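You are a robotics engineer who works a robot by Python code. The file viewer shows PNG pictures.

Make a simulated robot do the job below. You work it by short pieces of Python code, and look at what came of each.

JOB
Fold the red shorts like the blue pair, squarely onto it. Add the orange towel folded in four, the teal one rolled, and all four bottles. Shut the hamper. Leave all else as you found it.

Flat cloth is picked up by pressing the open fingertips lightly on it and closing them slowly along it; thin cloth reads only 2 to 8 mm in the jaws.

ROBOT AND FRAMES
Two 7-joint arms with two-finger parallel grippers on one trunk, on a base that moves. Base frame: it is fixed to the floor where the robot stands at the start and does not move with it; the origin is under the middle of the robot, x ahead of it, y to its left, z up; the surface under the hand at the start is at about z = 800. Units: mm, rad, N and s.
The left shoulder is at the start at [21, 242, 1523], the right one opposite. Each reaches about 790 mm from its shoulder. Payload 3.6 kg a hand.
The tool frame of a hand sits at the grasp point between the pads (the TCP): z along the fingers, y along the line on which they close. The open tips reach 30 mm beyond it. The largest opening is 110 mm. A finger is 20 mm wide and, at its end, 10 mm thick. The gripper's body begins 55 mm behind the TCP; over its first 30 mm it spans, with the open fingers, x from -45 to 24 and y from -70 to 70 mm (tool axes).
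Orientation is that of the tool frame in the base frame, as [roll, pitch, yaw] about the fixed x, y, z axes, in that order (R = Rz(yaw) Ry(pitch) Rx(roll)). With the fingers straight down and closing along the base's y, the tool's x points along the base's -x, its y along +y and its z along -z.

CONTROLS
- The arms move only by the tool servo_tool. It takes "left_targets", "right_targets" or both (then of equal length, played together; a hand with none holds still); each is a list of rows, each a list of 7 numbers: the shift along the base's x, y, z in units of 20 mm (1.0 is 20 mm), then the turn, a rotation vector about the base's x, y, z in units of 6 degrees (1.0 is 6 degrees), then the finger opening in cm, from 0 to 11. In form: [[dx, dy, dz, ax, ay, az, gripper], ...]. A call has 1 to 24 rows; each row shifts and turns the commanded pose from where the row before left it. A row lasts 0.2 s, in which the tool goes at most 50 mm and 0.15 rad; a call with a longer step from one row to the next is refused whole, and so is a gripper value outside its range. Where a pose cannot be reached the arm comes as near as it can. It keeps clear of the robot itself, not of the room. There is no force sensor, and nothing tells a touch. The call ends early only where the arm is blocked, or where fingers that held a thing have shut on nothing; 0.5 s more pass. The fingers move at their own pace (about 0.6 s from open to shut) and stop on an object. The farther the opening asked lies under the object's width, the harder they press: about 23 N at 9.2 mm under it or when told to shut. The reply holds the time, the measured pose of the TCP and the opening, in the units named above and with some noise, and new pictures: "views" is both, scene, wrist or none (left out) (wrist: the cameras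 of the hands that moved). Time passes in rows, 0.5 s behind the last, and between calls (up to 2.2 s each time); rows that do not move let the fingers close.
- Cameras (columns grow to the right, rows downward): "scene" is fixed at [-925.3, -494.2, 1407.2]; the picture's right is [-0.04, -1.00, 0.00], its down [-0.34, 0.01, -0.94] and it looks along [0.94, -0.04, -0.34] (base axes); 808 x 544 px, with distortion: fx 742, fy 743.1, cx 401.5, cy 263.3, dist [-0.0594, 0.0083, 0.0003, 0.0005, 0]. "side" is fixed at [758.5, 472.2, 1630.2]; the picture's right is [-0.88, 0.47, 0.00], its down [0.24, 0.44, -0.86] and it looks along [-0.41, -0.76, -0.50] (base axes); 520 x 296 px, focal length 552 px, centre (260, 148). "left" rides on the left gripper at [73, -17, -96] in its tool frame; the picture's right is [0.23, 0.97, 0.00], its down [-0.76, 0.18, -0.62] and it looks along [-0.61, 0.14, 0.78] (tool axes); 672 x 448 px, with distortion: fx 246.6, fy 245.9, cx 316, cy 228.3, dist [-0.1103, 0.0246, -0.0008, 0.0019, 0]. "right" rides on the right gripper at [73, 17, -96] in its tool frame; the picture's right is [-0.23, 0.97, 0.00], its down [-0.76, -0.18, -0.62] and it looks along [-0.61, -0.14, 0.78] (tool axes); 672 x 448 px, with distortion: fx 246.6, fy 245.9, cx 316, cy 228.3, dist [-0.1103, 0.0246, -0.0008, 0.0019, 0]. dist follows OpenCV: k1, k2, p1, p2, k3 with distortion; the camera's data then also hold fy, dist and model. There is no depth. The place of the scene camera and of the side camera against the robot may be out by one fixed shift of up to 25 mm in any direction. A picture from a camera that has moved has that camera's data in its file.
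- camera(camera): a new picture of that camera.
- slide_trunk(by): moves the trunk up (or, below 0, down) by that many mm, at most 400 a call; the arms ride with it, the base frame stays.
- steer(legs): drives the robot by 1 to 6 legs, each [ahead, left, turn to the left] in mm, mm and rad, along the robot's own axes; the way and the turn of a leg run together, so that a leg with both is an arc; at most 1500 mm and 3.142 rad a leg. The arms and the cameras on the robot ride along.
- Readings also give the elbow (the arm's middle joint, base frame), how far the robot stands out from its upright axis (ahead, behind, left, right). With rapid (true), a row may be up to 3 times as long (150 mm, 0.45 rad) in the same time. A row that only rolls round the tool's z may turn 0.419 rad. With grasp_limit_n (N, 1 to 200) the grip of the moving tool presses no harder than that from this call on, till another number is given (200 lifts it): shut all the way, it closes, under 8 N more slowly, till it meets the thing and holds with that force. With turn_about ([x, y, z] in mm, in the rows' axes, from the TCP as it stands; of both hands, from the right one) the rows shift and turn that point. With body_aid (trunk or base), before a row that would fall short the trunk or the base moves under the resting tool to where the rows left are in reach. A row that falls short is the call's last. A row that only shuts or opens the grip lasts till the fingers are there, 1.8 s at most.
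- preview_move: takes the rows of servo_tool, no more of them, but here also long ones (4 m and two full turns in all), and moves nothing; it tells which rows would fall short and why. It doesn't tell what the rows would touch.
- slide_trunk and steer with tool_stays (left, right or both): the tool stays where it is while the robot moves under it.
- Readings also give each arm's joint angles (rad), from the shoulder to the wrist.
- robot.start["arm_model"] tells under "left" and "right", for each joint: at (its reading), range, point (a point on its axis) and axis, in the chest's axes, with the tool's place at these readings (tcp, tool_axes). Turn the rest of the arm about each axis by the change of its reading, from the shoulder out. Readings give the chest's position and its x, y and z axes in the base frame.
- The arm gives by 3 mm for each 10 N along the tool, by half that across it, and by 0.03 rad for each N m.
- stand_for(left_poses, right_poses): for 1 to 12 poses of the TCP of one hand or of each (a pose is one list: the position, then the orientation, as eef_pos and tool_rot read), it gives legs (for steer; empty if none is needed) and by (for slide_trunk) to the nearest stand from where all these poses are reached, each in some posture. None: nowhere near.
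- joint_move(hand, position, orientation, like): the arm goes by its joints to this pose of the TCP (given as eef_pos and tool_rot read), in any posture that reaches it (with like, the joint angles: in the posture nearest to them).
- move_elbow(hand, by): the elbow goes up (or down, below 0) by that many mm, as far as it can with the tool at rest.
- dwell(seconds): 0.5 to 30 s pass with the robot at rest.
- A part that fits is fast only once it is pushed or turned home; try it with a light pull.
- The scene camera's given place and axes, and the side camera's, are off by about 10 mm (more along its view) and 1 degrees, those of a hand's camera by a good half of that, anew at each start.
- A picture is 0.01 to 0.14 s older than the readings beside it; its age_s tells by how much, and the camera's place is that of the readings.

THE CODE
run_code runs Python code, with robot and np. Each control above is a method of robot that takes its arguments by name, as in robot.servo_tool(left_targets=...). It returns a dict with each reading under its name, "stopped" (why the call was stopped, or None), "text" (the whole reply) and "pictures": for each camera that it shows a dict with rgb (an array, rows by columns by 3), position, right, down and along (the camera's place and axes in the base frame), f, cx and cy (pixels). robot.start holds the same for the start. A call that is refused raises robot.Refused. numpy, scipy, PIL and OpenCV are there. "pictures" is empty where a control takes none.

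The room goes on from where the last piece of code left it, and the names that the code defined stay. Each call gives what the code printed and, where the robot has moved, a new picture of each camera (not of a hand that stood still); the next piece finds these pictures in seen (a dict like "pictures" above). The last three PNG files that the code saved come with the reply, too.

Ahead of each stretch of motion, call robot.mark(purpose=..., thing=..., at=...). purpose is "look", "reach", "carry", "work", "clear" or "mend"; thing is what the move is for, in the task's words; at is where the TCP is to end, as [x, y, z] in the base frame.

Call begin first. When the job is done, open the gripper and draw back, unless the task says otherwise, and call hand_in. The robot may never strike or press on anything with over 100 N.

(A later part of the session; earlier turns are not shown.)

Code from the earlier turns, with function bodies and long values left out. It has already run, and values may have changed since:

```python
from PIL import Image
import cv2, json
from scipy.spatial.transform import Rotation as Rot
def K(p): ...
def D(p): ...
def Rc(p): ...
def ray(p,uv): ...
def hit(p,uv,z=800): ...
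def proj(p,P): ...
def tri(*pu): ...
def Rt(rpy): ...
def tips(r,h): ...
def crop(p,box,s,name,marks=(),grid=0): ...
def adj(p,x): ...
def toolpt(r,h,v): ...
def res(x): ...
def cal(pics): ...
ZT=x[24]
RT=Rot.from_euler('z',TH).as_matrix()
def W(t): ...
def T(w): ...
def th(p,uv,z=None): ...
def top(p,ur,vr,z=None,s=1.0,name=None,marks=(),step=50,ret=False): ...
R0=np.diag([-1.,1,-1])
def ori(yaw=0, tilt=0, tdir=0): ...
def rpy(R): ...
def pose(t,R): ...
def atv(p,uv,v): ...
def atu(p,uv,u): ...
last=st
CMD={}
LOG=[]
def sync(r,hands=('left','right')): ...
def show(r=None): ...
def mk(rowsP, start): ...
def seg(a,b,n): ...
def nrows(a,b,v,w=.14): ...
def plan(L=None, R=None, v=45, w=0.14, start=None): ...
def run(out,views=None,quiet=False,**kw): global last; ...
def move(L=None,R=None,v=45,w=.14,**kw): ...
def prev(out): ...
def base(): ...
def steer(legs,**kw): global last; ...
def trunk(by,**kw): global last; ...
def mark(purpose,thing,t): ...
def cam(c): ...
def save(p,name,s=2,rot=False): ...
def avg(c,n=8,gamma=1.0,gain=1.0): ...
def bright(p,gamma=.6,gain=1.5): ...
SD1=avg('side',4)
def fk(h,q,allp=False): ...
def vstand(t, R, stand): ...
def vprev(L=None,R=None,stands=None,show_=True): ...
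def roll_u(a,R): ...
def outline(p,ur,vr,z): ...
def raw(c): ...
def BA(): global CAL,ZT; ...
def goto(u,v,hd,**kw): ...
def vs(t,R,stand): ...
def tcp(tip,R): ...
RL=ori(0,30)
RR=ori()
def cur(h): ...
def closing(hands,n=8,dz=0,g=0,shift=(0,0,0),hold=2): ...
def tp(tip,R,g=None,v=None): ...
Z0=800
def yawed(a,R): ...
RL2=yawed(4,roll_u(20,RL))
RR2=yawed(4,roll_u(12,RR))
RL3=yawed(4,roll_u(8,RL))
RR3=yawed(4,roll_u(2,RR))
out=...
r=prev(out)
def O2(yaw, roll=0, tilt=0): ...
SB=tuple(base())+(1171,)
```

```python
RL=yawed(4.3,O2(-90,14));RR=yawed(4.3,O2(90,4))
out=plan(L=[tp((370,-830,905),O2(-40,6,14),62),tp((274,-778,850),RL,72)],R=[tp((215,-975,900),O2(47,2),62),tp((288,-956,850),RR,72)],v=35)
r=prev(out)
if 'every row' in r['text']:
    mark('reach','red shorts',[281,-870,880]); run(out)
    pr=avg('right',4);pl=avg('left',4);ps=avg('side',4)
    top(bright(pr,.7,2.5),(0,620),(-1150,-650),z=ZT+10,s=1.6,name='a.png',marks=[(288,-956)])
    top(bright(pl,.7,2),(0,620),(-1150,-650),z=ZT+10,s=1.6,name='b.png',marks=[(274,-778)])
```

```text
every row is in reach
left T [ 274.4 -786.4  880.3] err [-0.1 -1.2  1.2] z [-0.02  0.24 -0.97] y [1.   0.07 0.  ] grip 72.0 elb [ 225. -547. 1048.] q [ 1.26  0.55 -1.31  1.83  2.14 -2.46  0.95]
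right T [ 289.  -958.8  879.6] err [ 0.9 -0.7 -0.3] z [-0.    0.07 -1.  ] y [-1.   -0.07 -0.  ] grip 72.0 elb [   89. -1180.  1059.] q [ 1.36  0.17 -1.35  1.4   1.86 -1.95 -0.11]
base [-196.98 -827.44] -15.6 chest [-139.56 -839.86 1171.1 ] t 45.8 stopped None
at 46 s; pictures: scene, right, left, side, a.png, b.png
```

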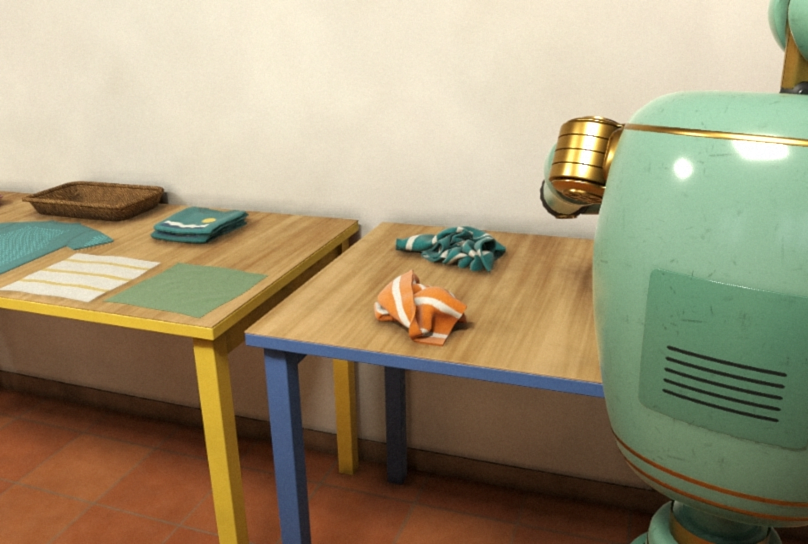

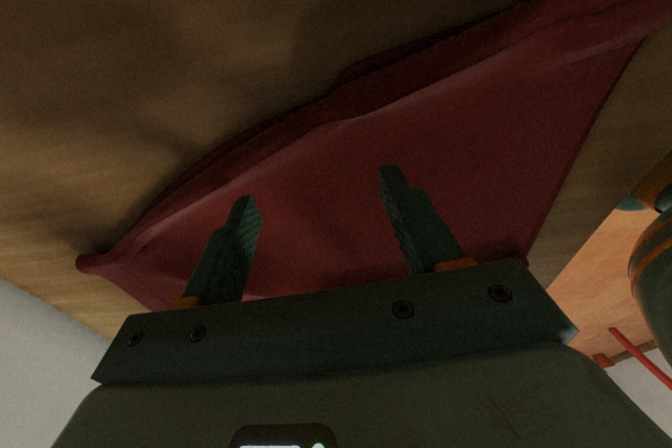

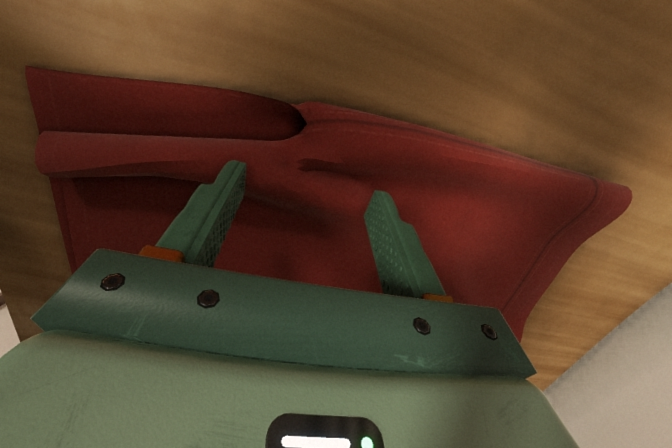

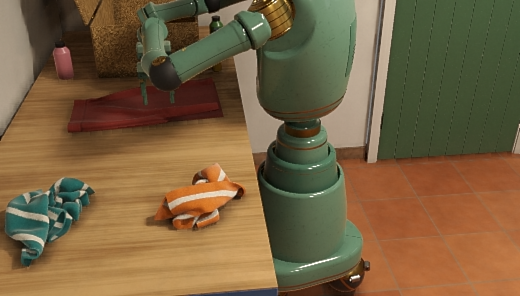

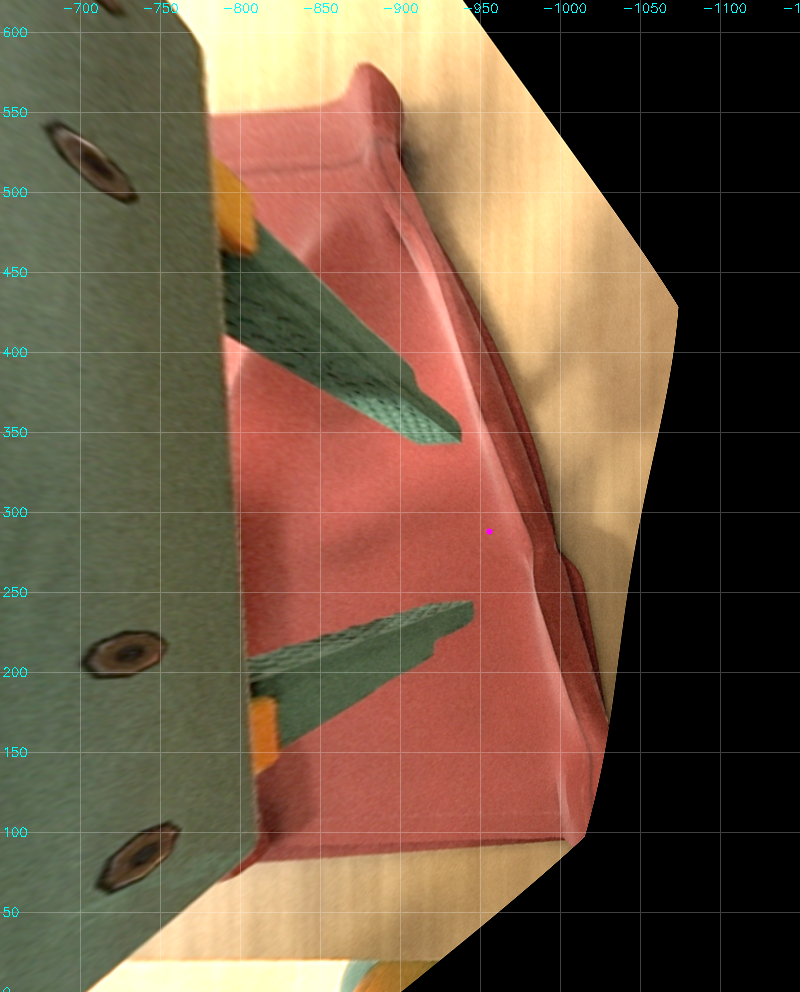

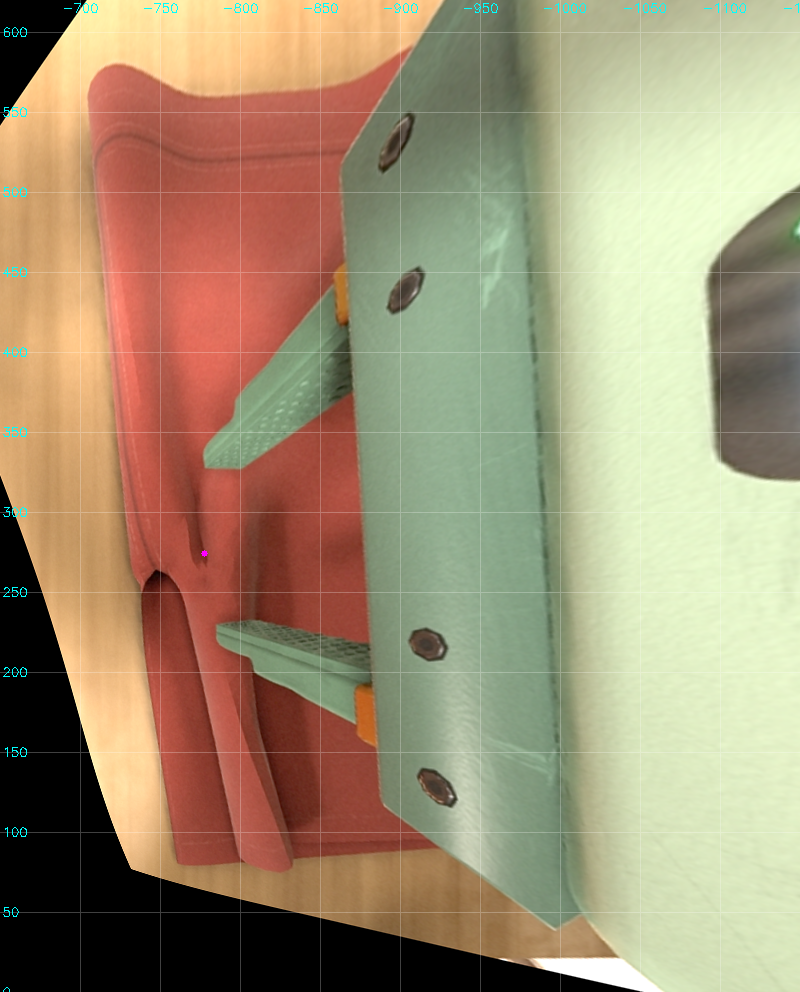

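```python
RL=yawed(4.3,O2(-90,8));RR=yawed(4.3,O2(90,6))
mark('reach','red shorts',[282,-875,833])
move(L=[tp((277,-797,820),RL,72,15),tp((277,-797,803),RL,72,8)],R=[tp((289,-953,820),RR,72,15),tp((289,-953,803),RR,72,8)])
```

```text
STOPPED time: 47.8
left_eef_pos: [305.4, -1086.5, 852.0]
left_tool_rot: [-3.14, -0.142, 1.273]
left_grip_width: 72.0
left_joint angles: [1.115, 0.522, -1.194, 1.805, 1.936, -2.365, 0.799]
left_elbow: [334.0, -826.0, 1012.0]
right_eef_pos: [265.9, -1237.7, 857.0]
right_tool_rot: [-3.133, 0.097, -1.873]
right_grip_width: 72.0
right_joint angles: [1.37, 0.169, -1.435, 1.344, 1.822, -1.785, -0.209]
right_elbow: [-6.1, -1370.9, 1060.9]
left joints allow a turn about the tool's z of: [4.014, -2.269]
right joints allow a turn about the tool's z of: [3.316, -2.793]
trunk travel left (down, up): [-284.0, 479.0]
robot x, y, heading: [-145.1, -937.9, -0.643]
stands out: [570.0, 320.0, 440.0, 330.0]
chest position: [-96.1, -970.4, 1171.0]
chest axes: [[0.7887, -0.593, -0.1624], [0.601, 0.7993, 0.0], [0.1298, -0.0976, 0.9867]]
stopped in row 5 (right hand): the arm was blocked; the commanded pose is now the measured one
left T [ 276.7 -802.5  852. ] err [0. 0. 0.] z [-0.01  0.14 -0.99] y [ 1.    0.07 -0.  ] grip 72.0 elb [ 209. -549. 1012.] q [ 1.11  0.52 -1.19  1.8   1.94 -2.37  0.8 ]
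right T [ 294.7 -957.7  857. ] err [0. 0. 0.] z [ 0.   0.1 -1. ] y [-1.   -0.07 -0.01] grip 72.0 elb [   90. -1180.  1061.] q [ 1.37  0.17 -1.44  1.34  1.82 -1.78 -0.21]
base [-197.01 -827.34] -15.6 chest [-139.56 -839.86 1171.  ] t 47.8 stopped stopped in row 5 (right hand): the arm was blocked; the commanded pose is now the measured one
Traceback (most recent call last):
  File "code32", line 4, in <module>
    move(L=[tp((277,-797,820),RL,72,15),tp((277,-797,803),RL,72,8)],R=[tp((289,-953,820),RR,72,15),tp((289,-953,803),RR,72,8)])
    ~~~~^^^^^^^^^^^^^^^^^^^^^^^^^^^^^^^^^^^^^^^^^^^^^^^^^^^^^^^^^^^^^^^^^^^^^^^^^^^^^^^^^^^^^^^^^^^^^^^^^^^^^^^^^^^^^^^^^^^^^^^
  File "code8", line 50, in move
    def move(L=None,R=None,v=45,w=.14,**kw): return run(plan(L,R,v,w),**kw)
                                                    ~~~^^^^^^^^^^^^^^^^^^^^
  File "code8", line 47, in run
    print('STOPPED',r['text']); sync(r,list(out)); show(); raise RuntimeError('stopped')
                                                           ^^^^^^^^^^^^^^^^^^^^^^^^^^^^^
RuntimeError: stopped
at 48 s; pictures: scene, right, left, side
```

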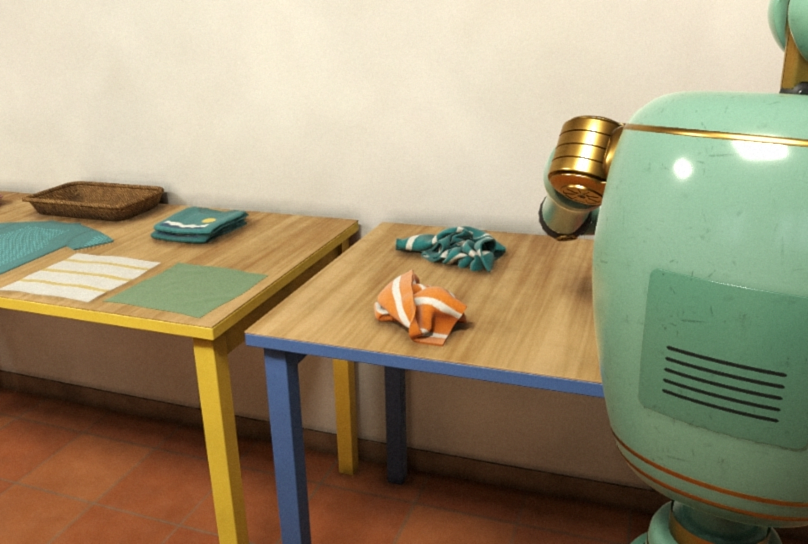

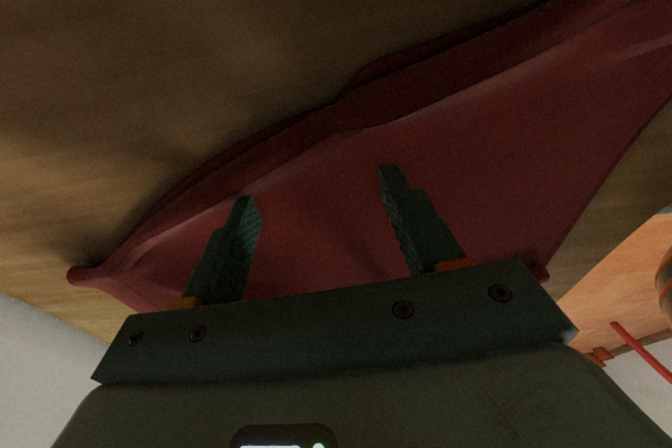

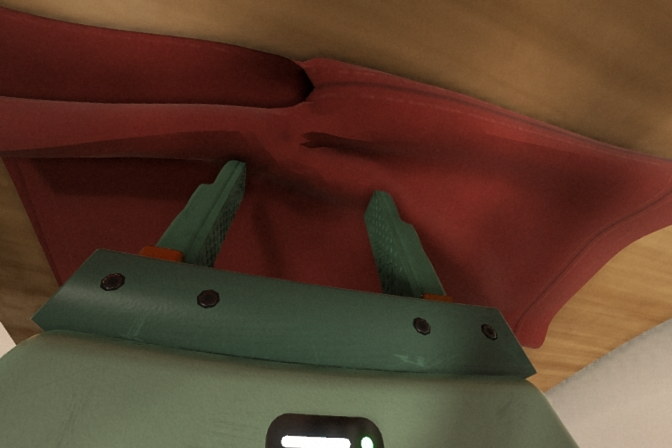

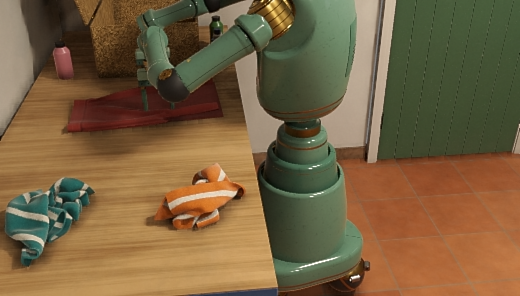

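```python
ps=avg('side',8)
a=bright(SD1,.8,1.3)['rgb'][0:100,40:250];b=bright(ps,.8,1.3)['rgb'][0:100,40:250]
Image.fromarray(cv2.resize(np.vstack([a,b]),None,fx=6,fy=6,interpolation=cv2.INTER_CUBIC)).save('a.png')
def links(h,r=None,q=None):
    r=r or last; A=np.array(r['chest axes']).T
    pp,RR_,P=fk(h,r[h+'_joint angles'] if q is None else q,True)
    return T(np.r_[P,[pp]]@A.T+r['chest position'])
print(links('right').round())
P=links('right');c=np.array([141,-1122,993.])
for i,j in((3,4),(4,5),(3,5)):
    t=np.clip((c-P[i])@(P[j]-P[i])/np.sum((P[j]-P[i])**2),0,1);print(i,j,t.round(2),np.linalg.norm(P[i]+t*(P[j]-P[i])-c).round())
```

```text
[[ -168. -1012.  1168.]
 [ -186. -1078.  1168.]
 [ -107. -1116.  1135.]
 [   90. -1180.  1061.]
 [  170. -1126.  1049.]
 [  294.  -976.  1046.]
 [  295.  -970.   992.]
 [  295.  -957.   857.]]
3 4 0.85 61.0
4 5 0.0 63.0
3 5 0.28 64.0
at 48 s; pictures: a.png
```

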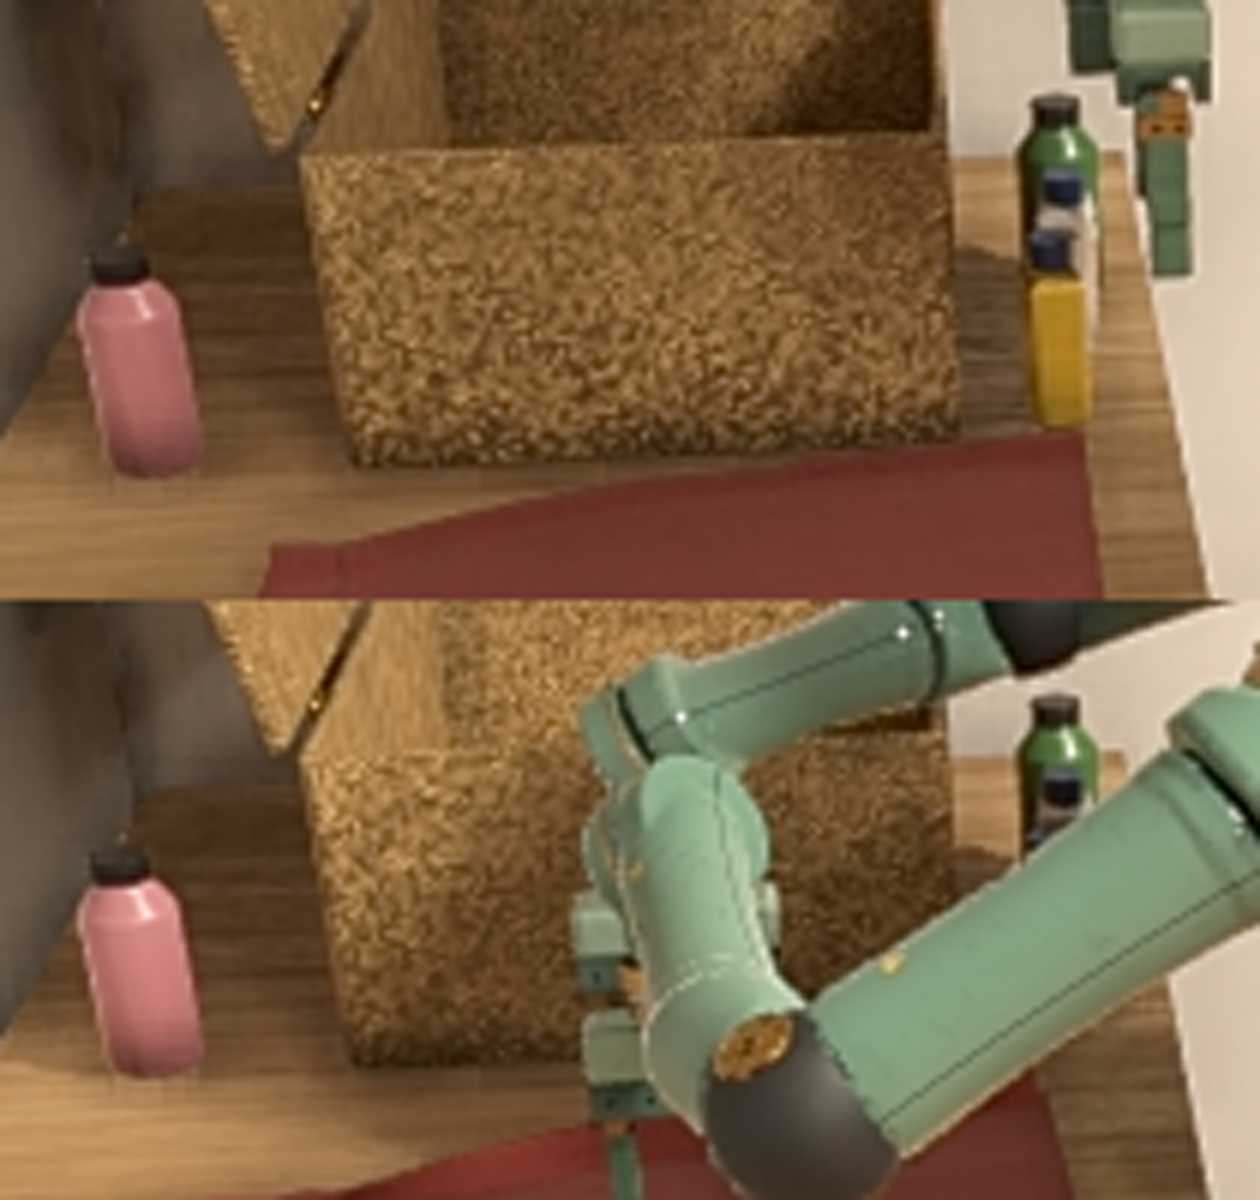

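```python
def elbow(h,by):
    global last
    last=robot.move_elbow(hand=h,by=float(by)); LOG.append(last); show(); return last
RIM=np.array([[141,-1122,993],[141,-1672,993],[507,-1672,993],[507,-1122,993],[141,-1122,993.]])
def segd(a,b,c,d):
    t=np.linspace(0,1,30)[:,None];A=a+(b-a)*t;s=np.clip((A-c)@(d-c)/np.sum((d-c)**2),0,1)[:,None];return np.linalg.norm(A-(c+s*(d-c)),axis=1).min()
def rimclear(r=None):
    for h in('left','right'):
        P=links(h,r);print(h,'rim dist: upper %.0f fore %.0f wrist %.0f'%tuple(min(segd(P[i],P[j],RIM[k],RIM[k+1]) for k in range(4) for i,j in ij) for ij in([(1,3)],[(3,4),(4,5)],[(5,6)])))
mark('mend','red shorts',[294,-957,857])
elbow('right',110); rimclear()
mark('reach','red shorts',[282,-875,833])
move(L=[tp((277,-797,803),RL,72,8)],R=[tp((289,-953,803),RR,72,8)]); rimclear()
```

```text
left T [ 276.6 -802.8  851.8] err [-0.1 -0.4 -0.2] z [-0.01  0.14 -0.99] y [ 1.    0.07 -0.  ] grip 72.0 elb [ 209. -549. 1012.] q [ 1.12  0.52 -1.2   1.81  1.94 -2.37  0.8 ]
right T [ 294.8 -957.8  857. ] err [ 0.  -0.1  0. ] z [ 0.   0.1 -1. ] y [-1.   -0.07 -0.01] grip 72.0 elb [  113. -1169.  1165.] q [ 1.77  0.1  -2.03  1.35  2.12 -1.24 -0.4 ]
base [-196.88 -827.4 ] -15.6 chest [-139.27 -840.61 1170.4 ] t 49.2 stopped None
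left rim dist: upper 553 fore 297 wrist 297
right rim dist: upper 173 fore 119 wrist 150
left T [ 277.2 -801.3  835. ] err [-0.1 -0.1  2.3] z [-0.01  0.14 -0.99] y [ 1.    0.07 -0.  ] grip 72.2 elb [ 202. -550. 1001.] q [ 1.07  0.52 -1.18  1.78  1.87 -2.33  0.75]
right T [ 289.4 -956.   833.4] err [0.1 0.1 0.6] z [-0.    0.11 -0.99] y [-1.   -0.08 -0.  ] grip 72.0 elb [  113. -1168.  1148.] q [ 1.71  0.1  -2.04  1.33  2.08 -1.21 -0.41]
base [-196.98 -827.44] -15.6 chest [-139.79 -840.38 1170.6 ] t 50.5 stopped None
left rim dist: upper 553 fore 296 wrist 296
right rim dist: upper 158 fore 102 wrist 148
at 50 s; pictures: scene, right, left, side
```

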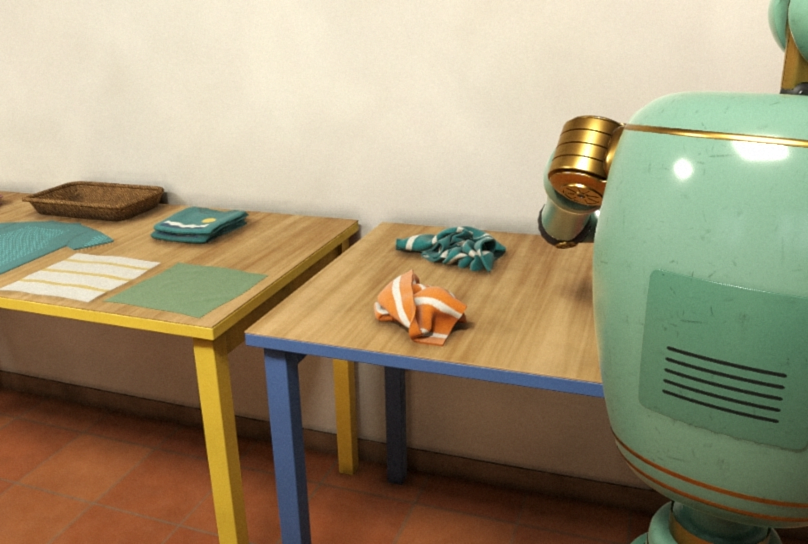

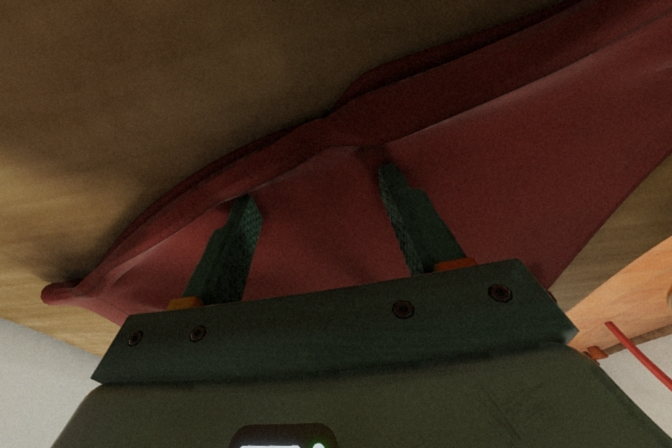

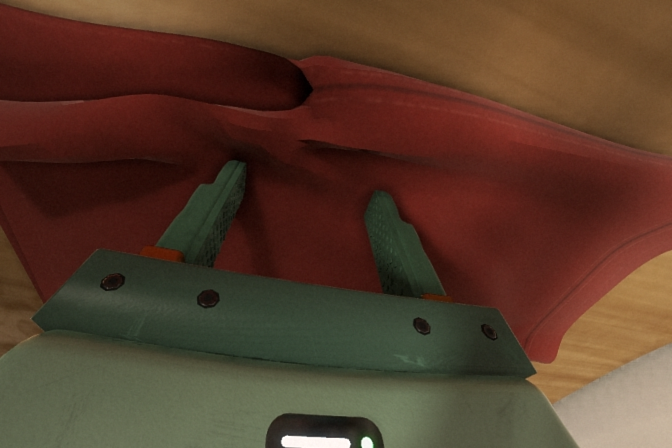

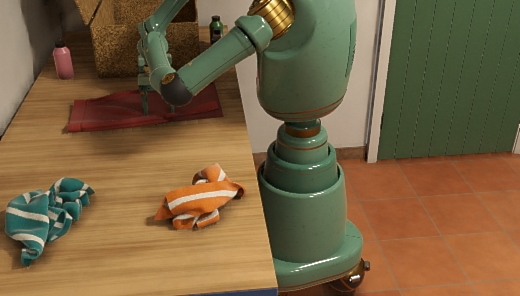

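```python
mark('work','red shorts',[282,-875,832])
a=tuple(CMD['right']);b=(a[0]+[0,0,-2.2],a[1],72.);l0=tuple(CMD['left'])
out={'left':[l0]+seg(l0,(l0[0],l0[1],0.),10)+[(l0[0],l0[1],0.)]*2,'right':[b]+seg(b,(b[0],b[1],0.),10)+[(b[0],b[1],0.)]*2}
run(out)
pr=avg('right',6);pl=avg('left',4);ps=avg('side',4)
crop(bright(pr,.7,3),(100,0,560,300),3,'a.png');crop(bright(pl,.7,1.5),(100,0,560,300),3,'b.png');crop(bright(ps,.8,1.5),(40,40,260,150),6,'c.png')
```

```text
left T [ 277.6 -800.9  835.1] err [0.3 0.2 2.4] z [-0.01  0.14 -0.99] y [1.   0.07 0.  ] grip 12.2 elb [ 203. -550. 1001.] q [ 1.07  0.52 -1.18  1.78  1.86 -2.33  0.75]
right T [ 289.2 -956.3  832.6] err [ 0.  -0.2  2. ] z [-0.01  0.11 -0.99] y [-1.   -0.07  0.  ] grip 8.9 elb [  113. -1168.  1146.] q [ 1.71  0.1  -2.03  1.32  2.08 -1.21 -0.42]
base [-196.88 -827.4 ] -15.6 chest [-139.88 -840.42 1170.5 ] t 59.5 stopped None
at 60 s; pictures: scene, right, left, side, a.png, b.png, c.png
```

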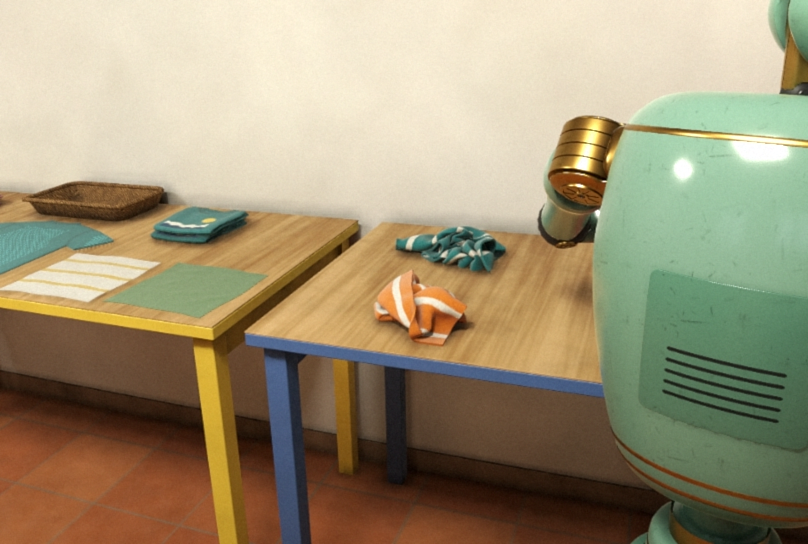

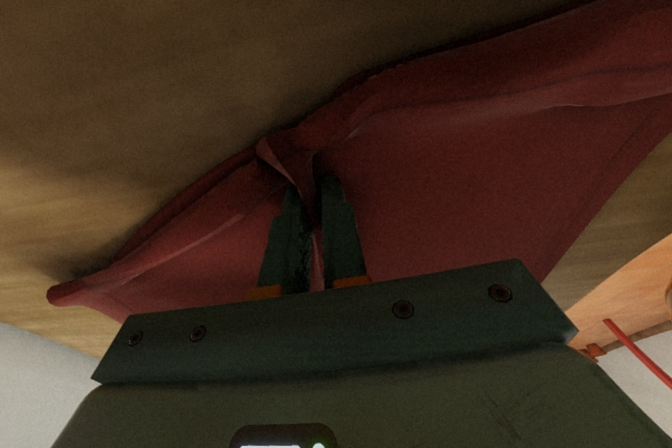

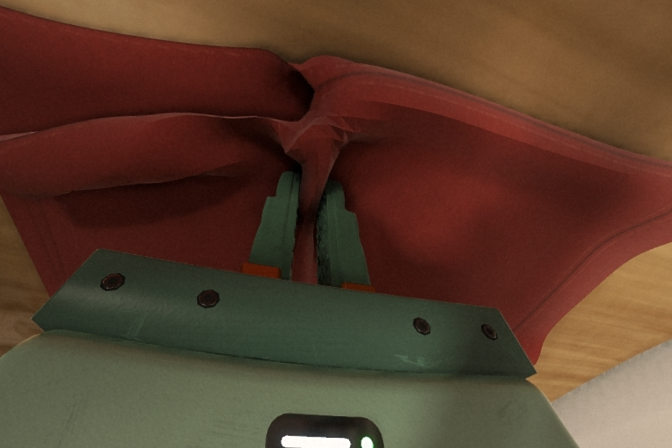

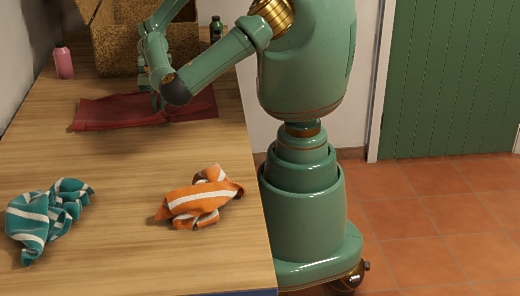

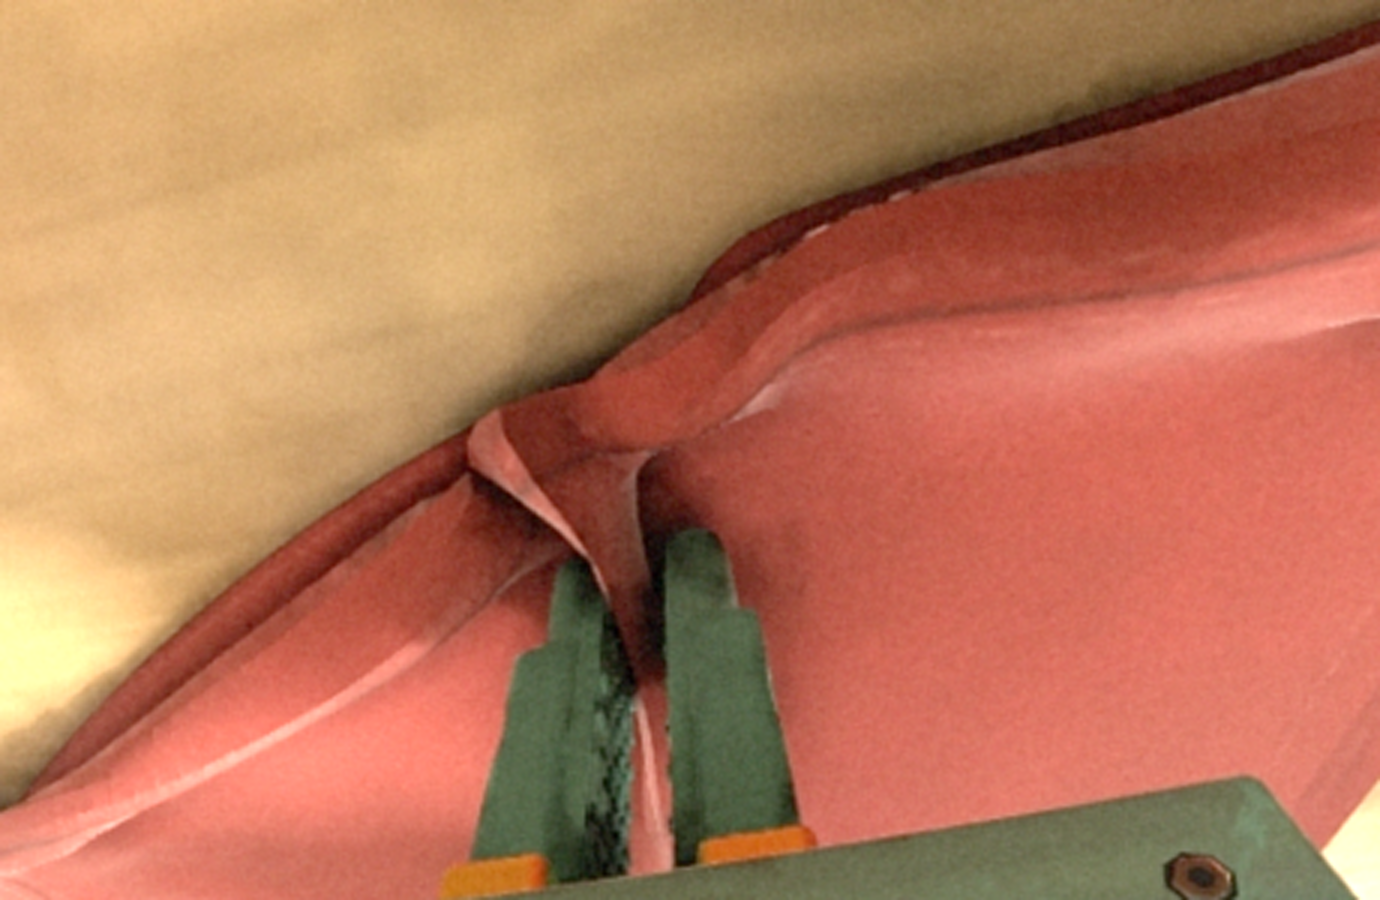

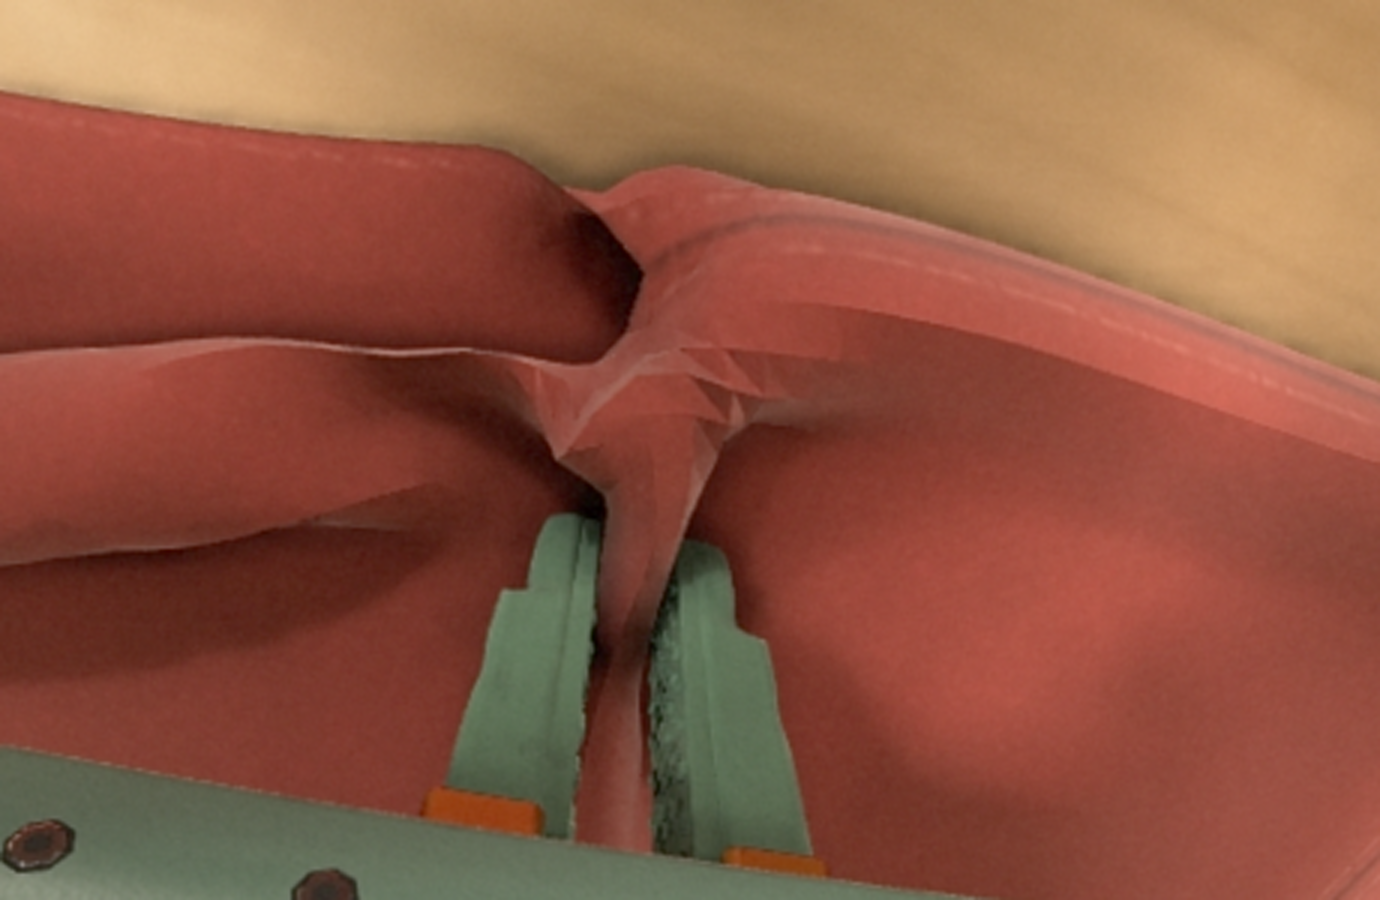

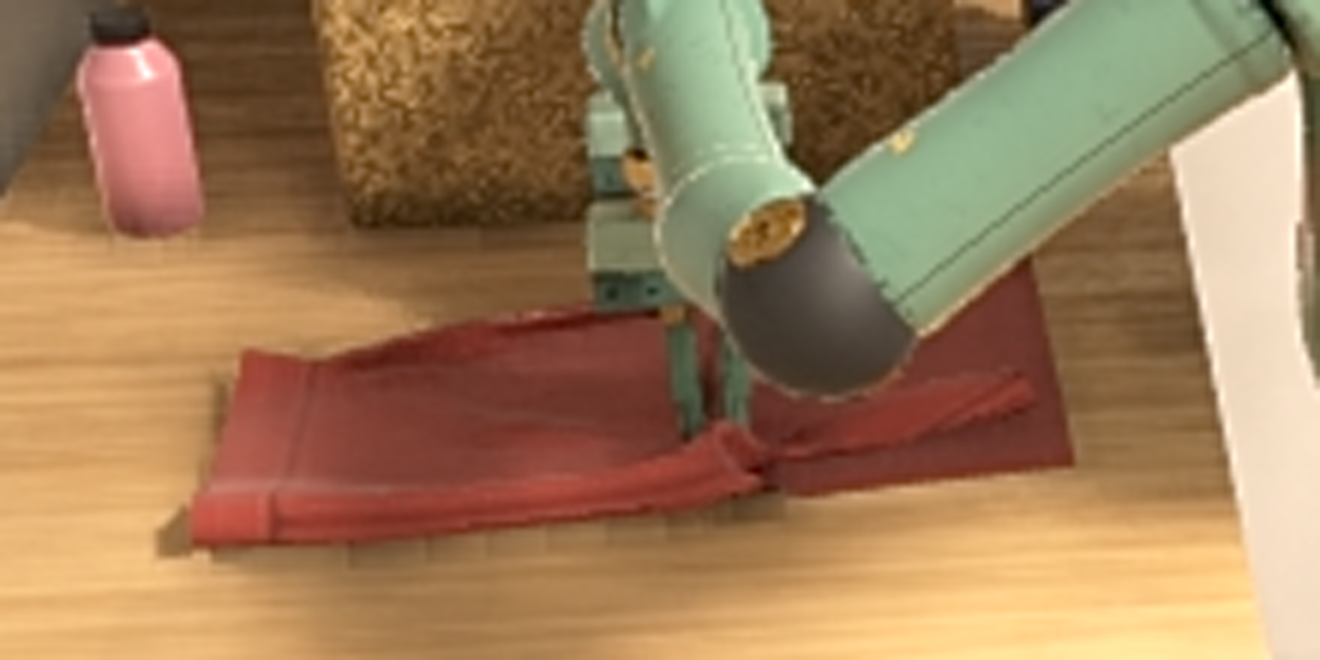

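```python
mark('carry','red shorts',[282,-875,905])
move(L=[(cur('left')+[0,0,72],None,0)],R=[(cur('right')+[0,0,74],None,0)],v=18)
pr=avg('right',6);pl=avg('left',4);ps=avg('side',4)
save(bright(pr,.7,3),'a.png');save(bright(pl,.7,1.5),'b.png');crop(bright(ps,.8,1.5),(40,40,260,150),6,'c.png')
```

```text
left T [ 277.6 -800.4  904.3] err [ 0.3  0.8 -0.4] z [-0.01  0.14 -0.99] y [ 1.    0.07 -0.  ] grip 12.0 elb [ 228. -545. 1053.] q [ 1.28  0.56 -1.24  1.86  2.14 -2.42  0.92]
right T [ 290.2 -955.7  904.6] err [ 1.   0.4 -0. ] z [-0.01  0.11 -0.99] y [-1.   -0.08  0.  ] grip 3.6 elb [  109. -1177.  1195.] q [ 1.86  0.14 -1.99  1.42  2.21 -1.31 -0.37]
base [-196.88 -827.4 ] -15.6 chest [-139.49 -840.05 1171.1 ] t 61.1 stopped None
at 61 s; pictures: scene, right, left, side, a.png, b.png, c.png
```

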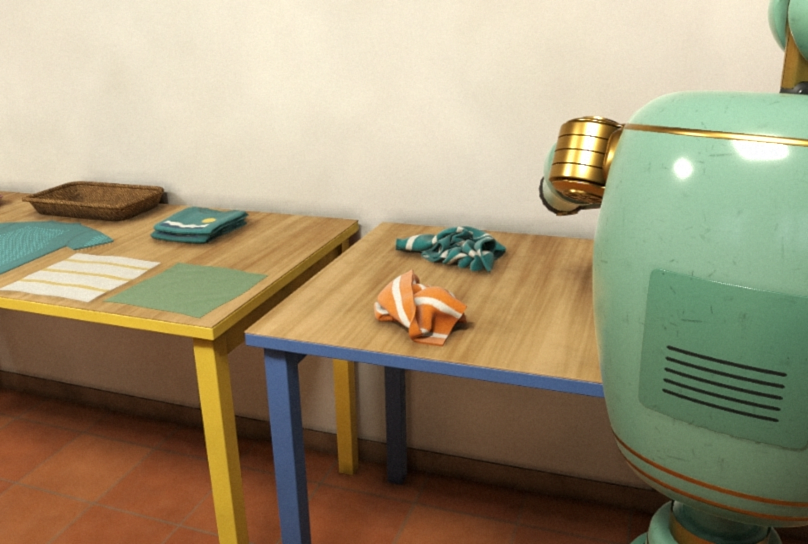

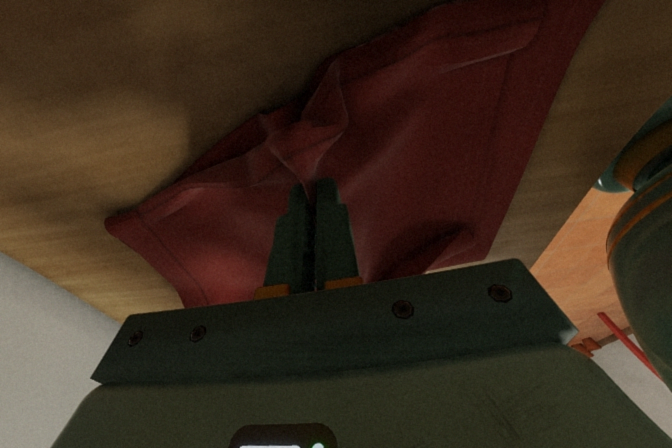

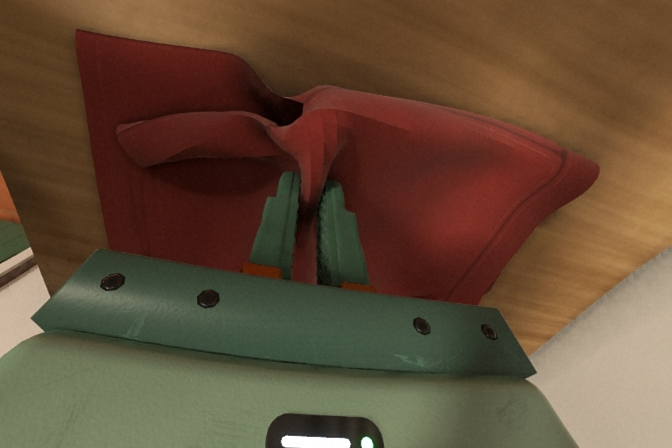

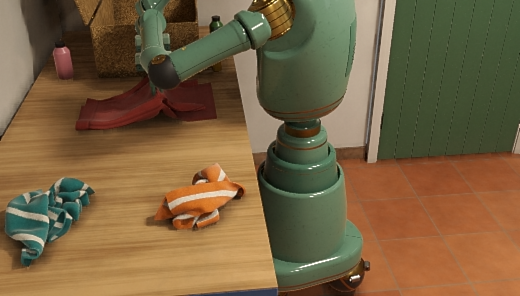

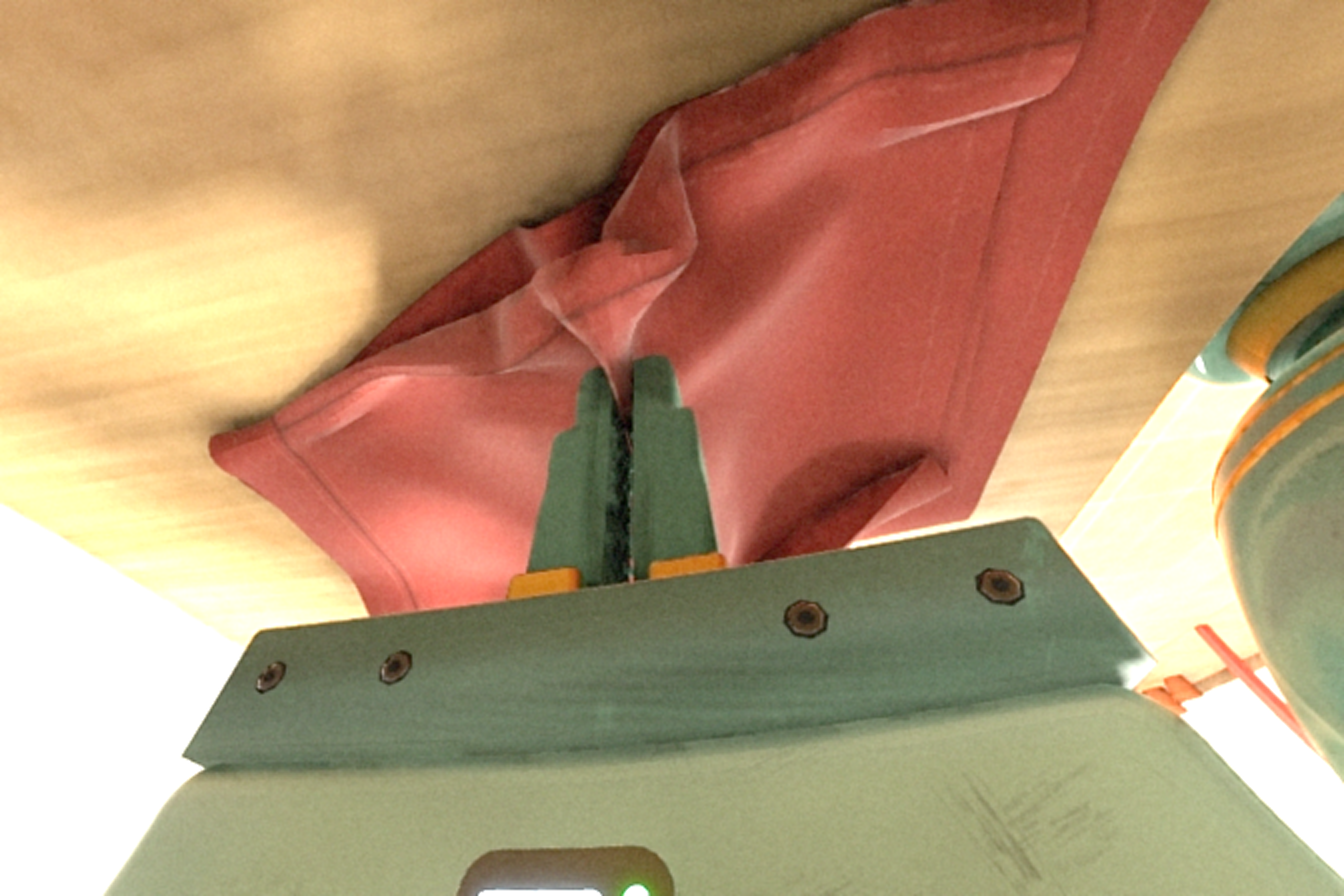

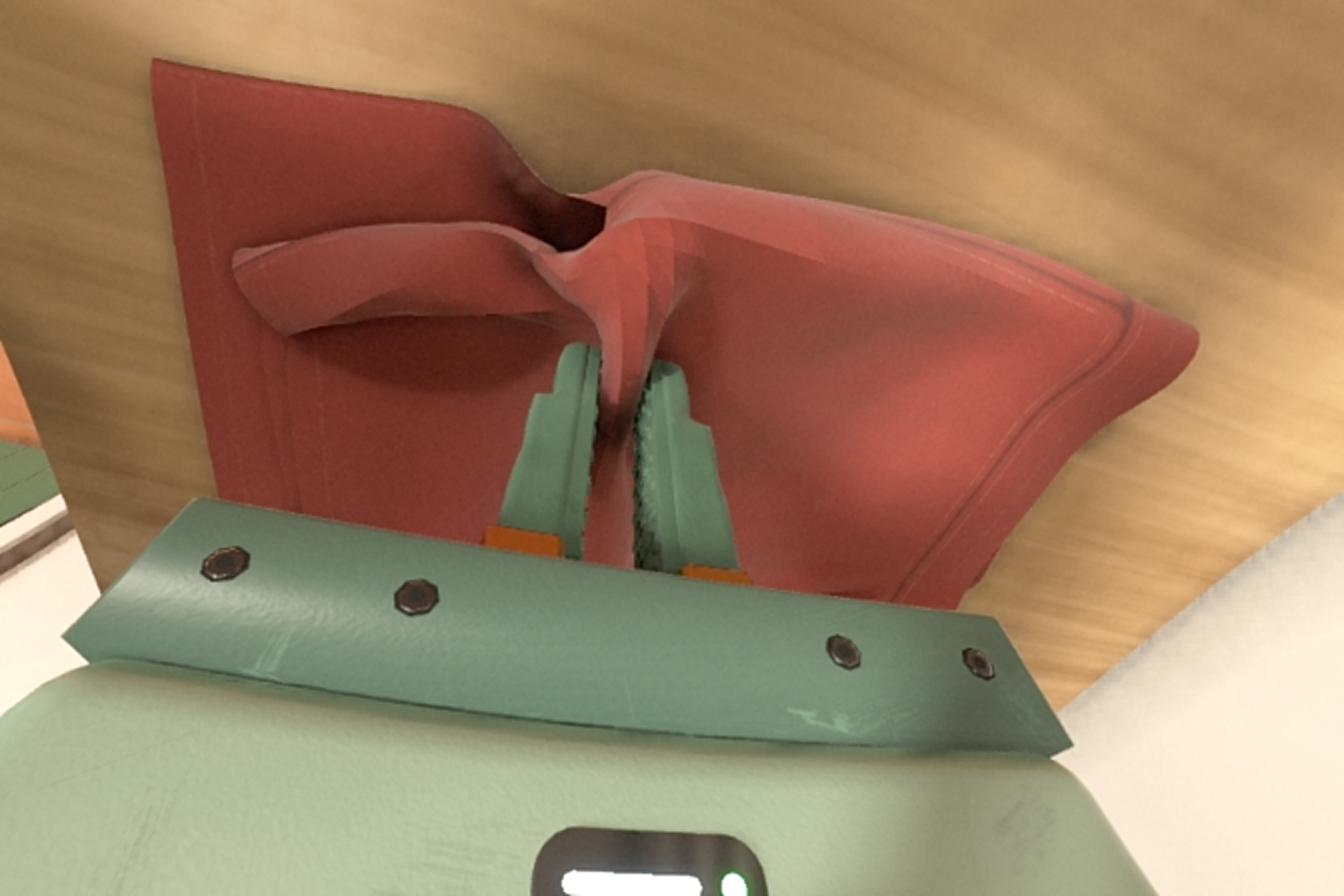

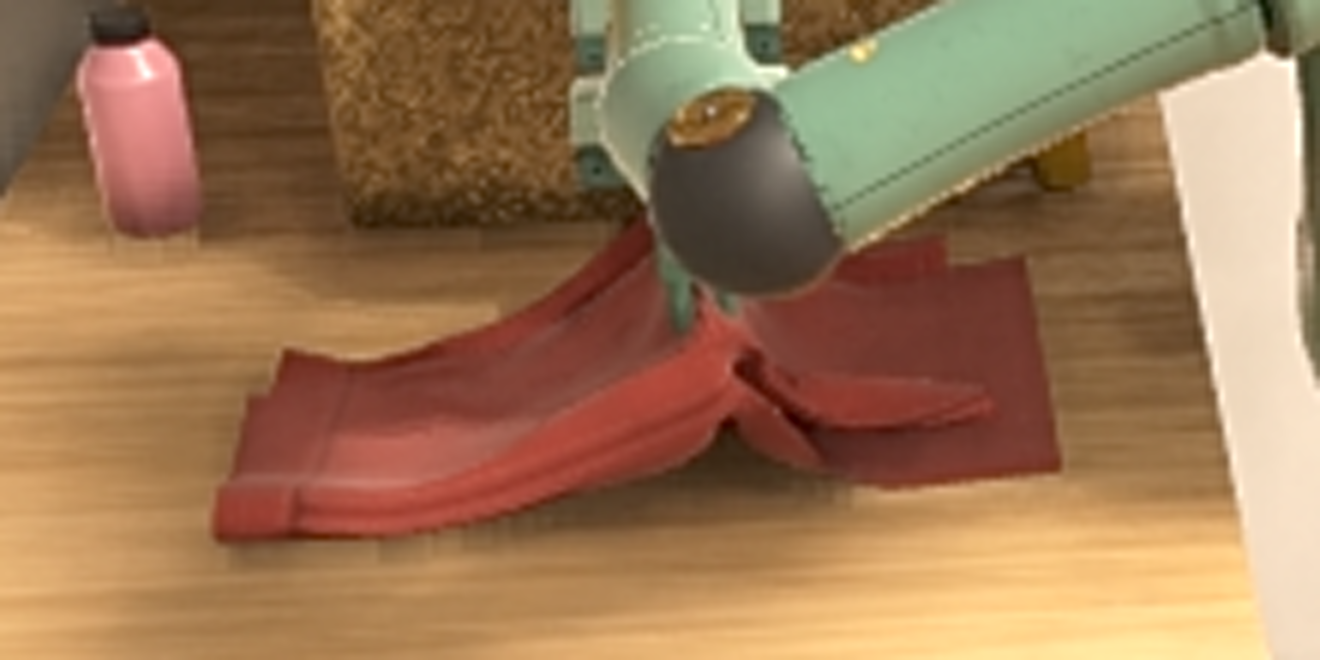

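```python
mark('mend','red shorts',[282,-875,834])
move(L=[tp((277,-797,830),RL,0,18),tp((277,-797,804.5),RL,0,9),tp((277,-797,804),RL,104,2)],R=[tp((289,-953,830),RR,0,18),tp((289,-953,802),RR,0,9),tp((289,-953,802),RR,0,2)][:2]+[None],quiet=True) if False else None
out=plan(L=[tp((277,-797,828),RL,0,18),tp((277,-797,804.5),RL,0,9)],R=[tp((289,-953,828),RR,0,18),tp((289,-953,802),RR,0,9)])
for h in out:
    a=out[h][-1]; out[h]+=seg(a,(a[0],a[1],104.),8)+[(a[0],a[1],104.)]; b=out[h][-1]; out[h]+=seg(b,(b[0]+[0,0,75],b[1],104.),3)
run(out); rimclear()
pr=avg('right',6);pl=avg('left',4);ps=avg('side',4)
save(bright(pr,.7,3),'a.png');save(bright(pl,.7,1.5),'b.png');crop(bright(ps,.8,1.5),(40,40,260,150),6,'c.png')
```

```text
left T [ 278.  -801.   908.6] err [ 0.7  0.1 -0.6] z [-0.01  0.14 -0.99] y [ 1.    0.08 -0.  ] grip 103.7 elb [ 229. -546. 1056.] q [ 1.29  0.56 -1.24  1.87  2.16 -2.43  0.93]
right T [ 289.4 -956.   906.5] err [ 0.1  0.1 -0.3] z [-0.01  0.11 -0.99] y [-1.   -0.08 -0.  ] grip 103.9 elb [  109. -1177.  1199.] q [ 1.87  0.13 -2.01  1.42  2.22 -1.3  -0.37]
base [-196.88 -827.4 ] -15.6 chest [-139.32 -840.2  1170.9 ] t 65.6 stopped None
left rim dist: upper 558 fore 312 wrist 306
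right rim dist: upper 208 fore 158 wrist 160
at 66 s; pictures: scene, right, left, side, a.png, b.png, c.png
```

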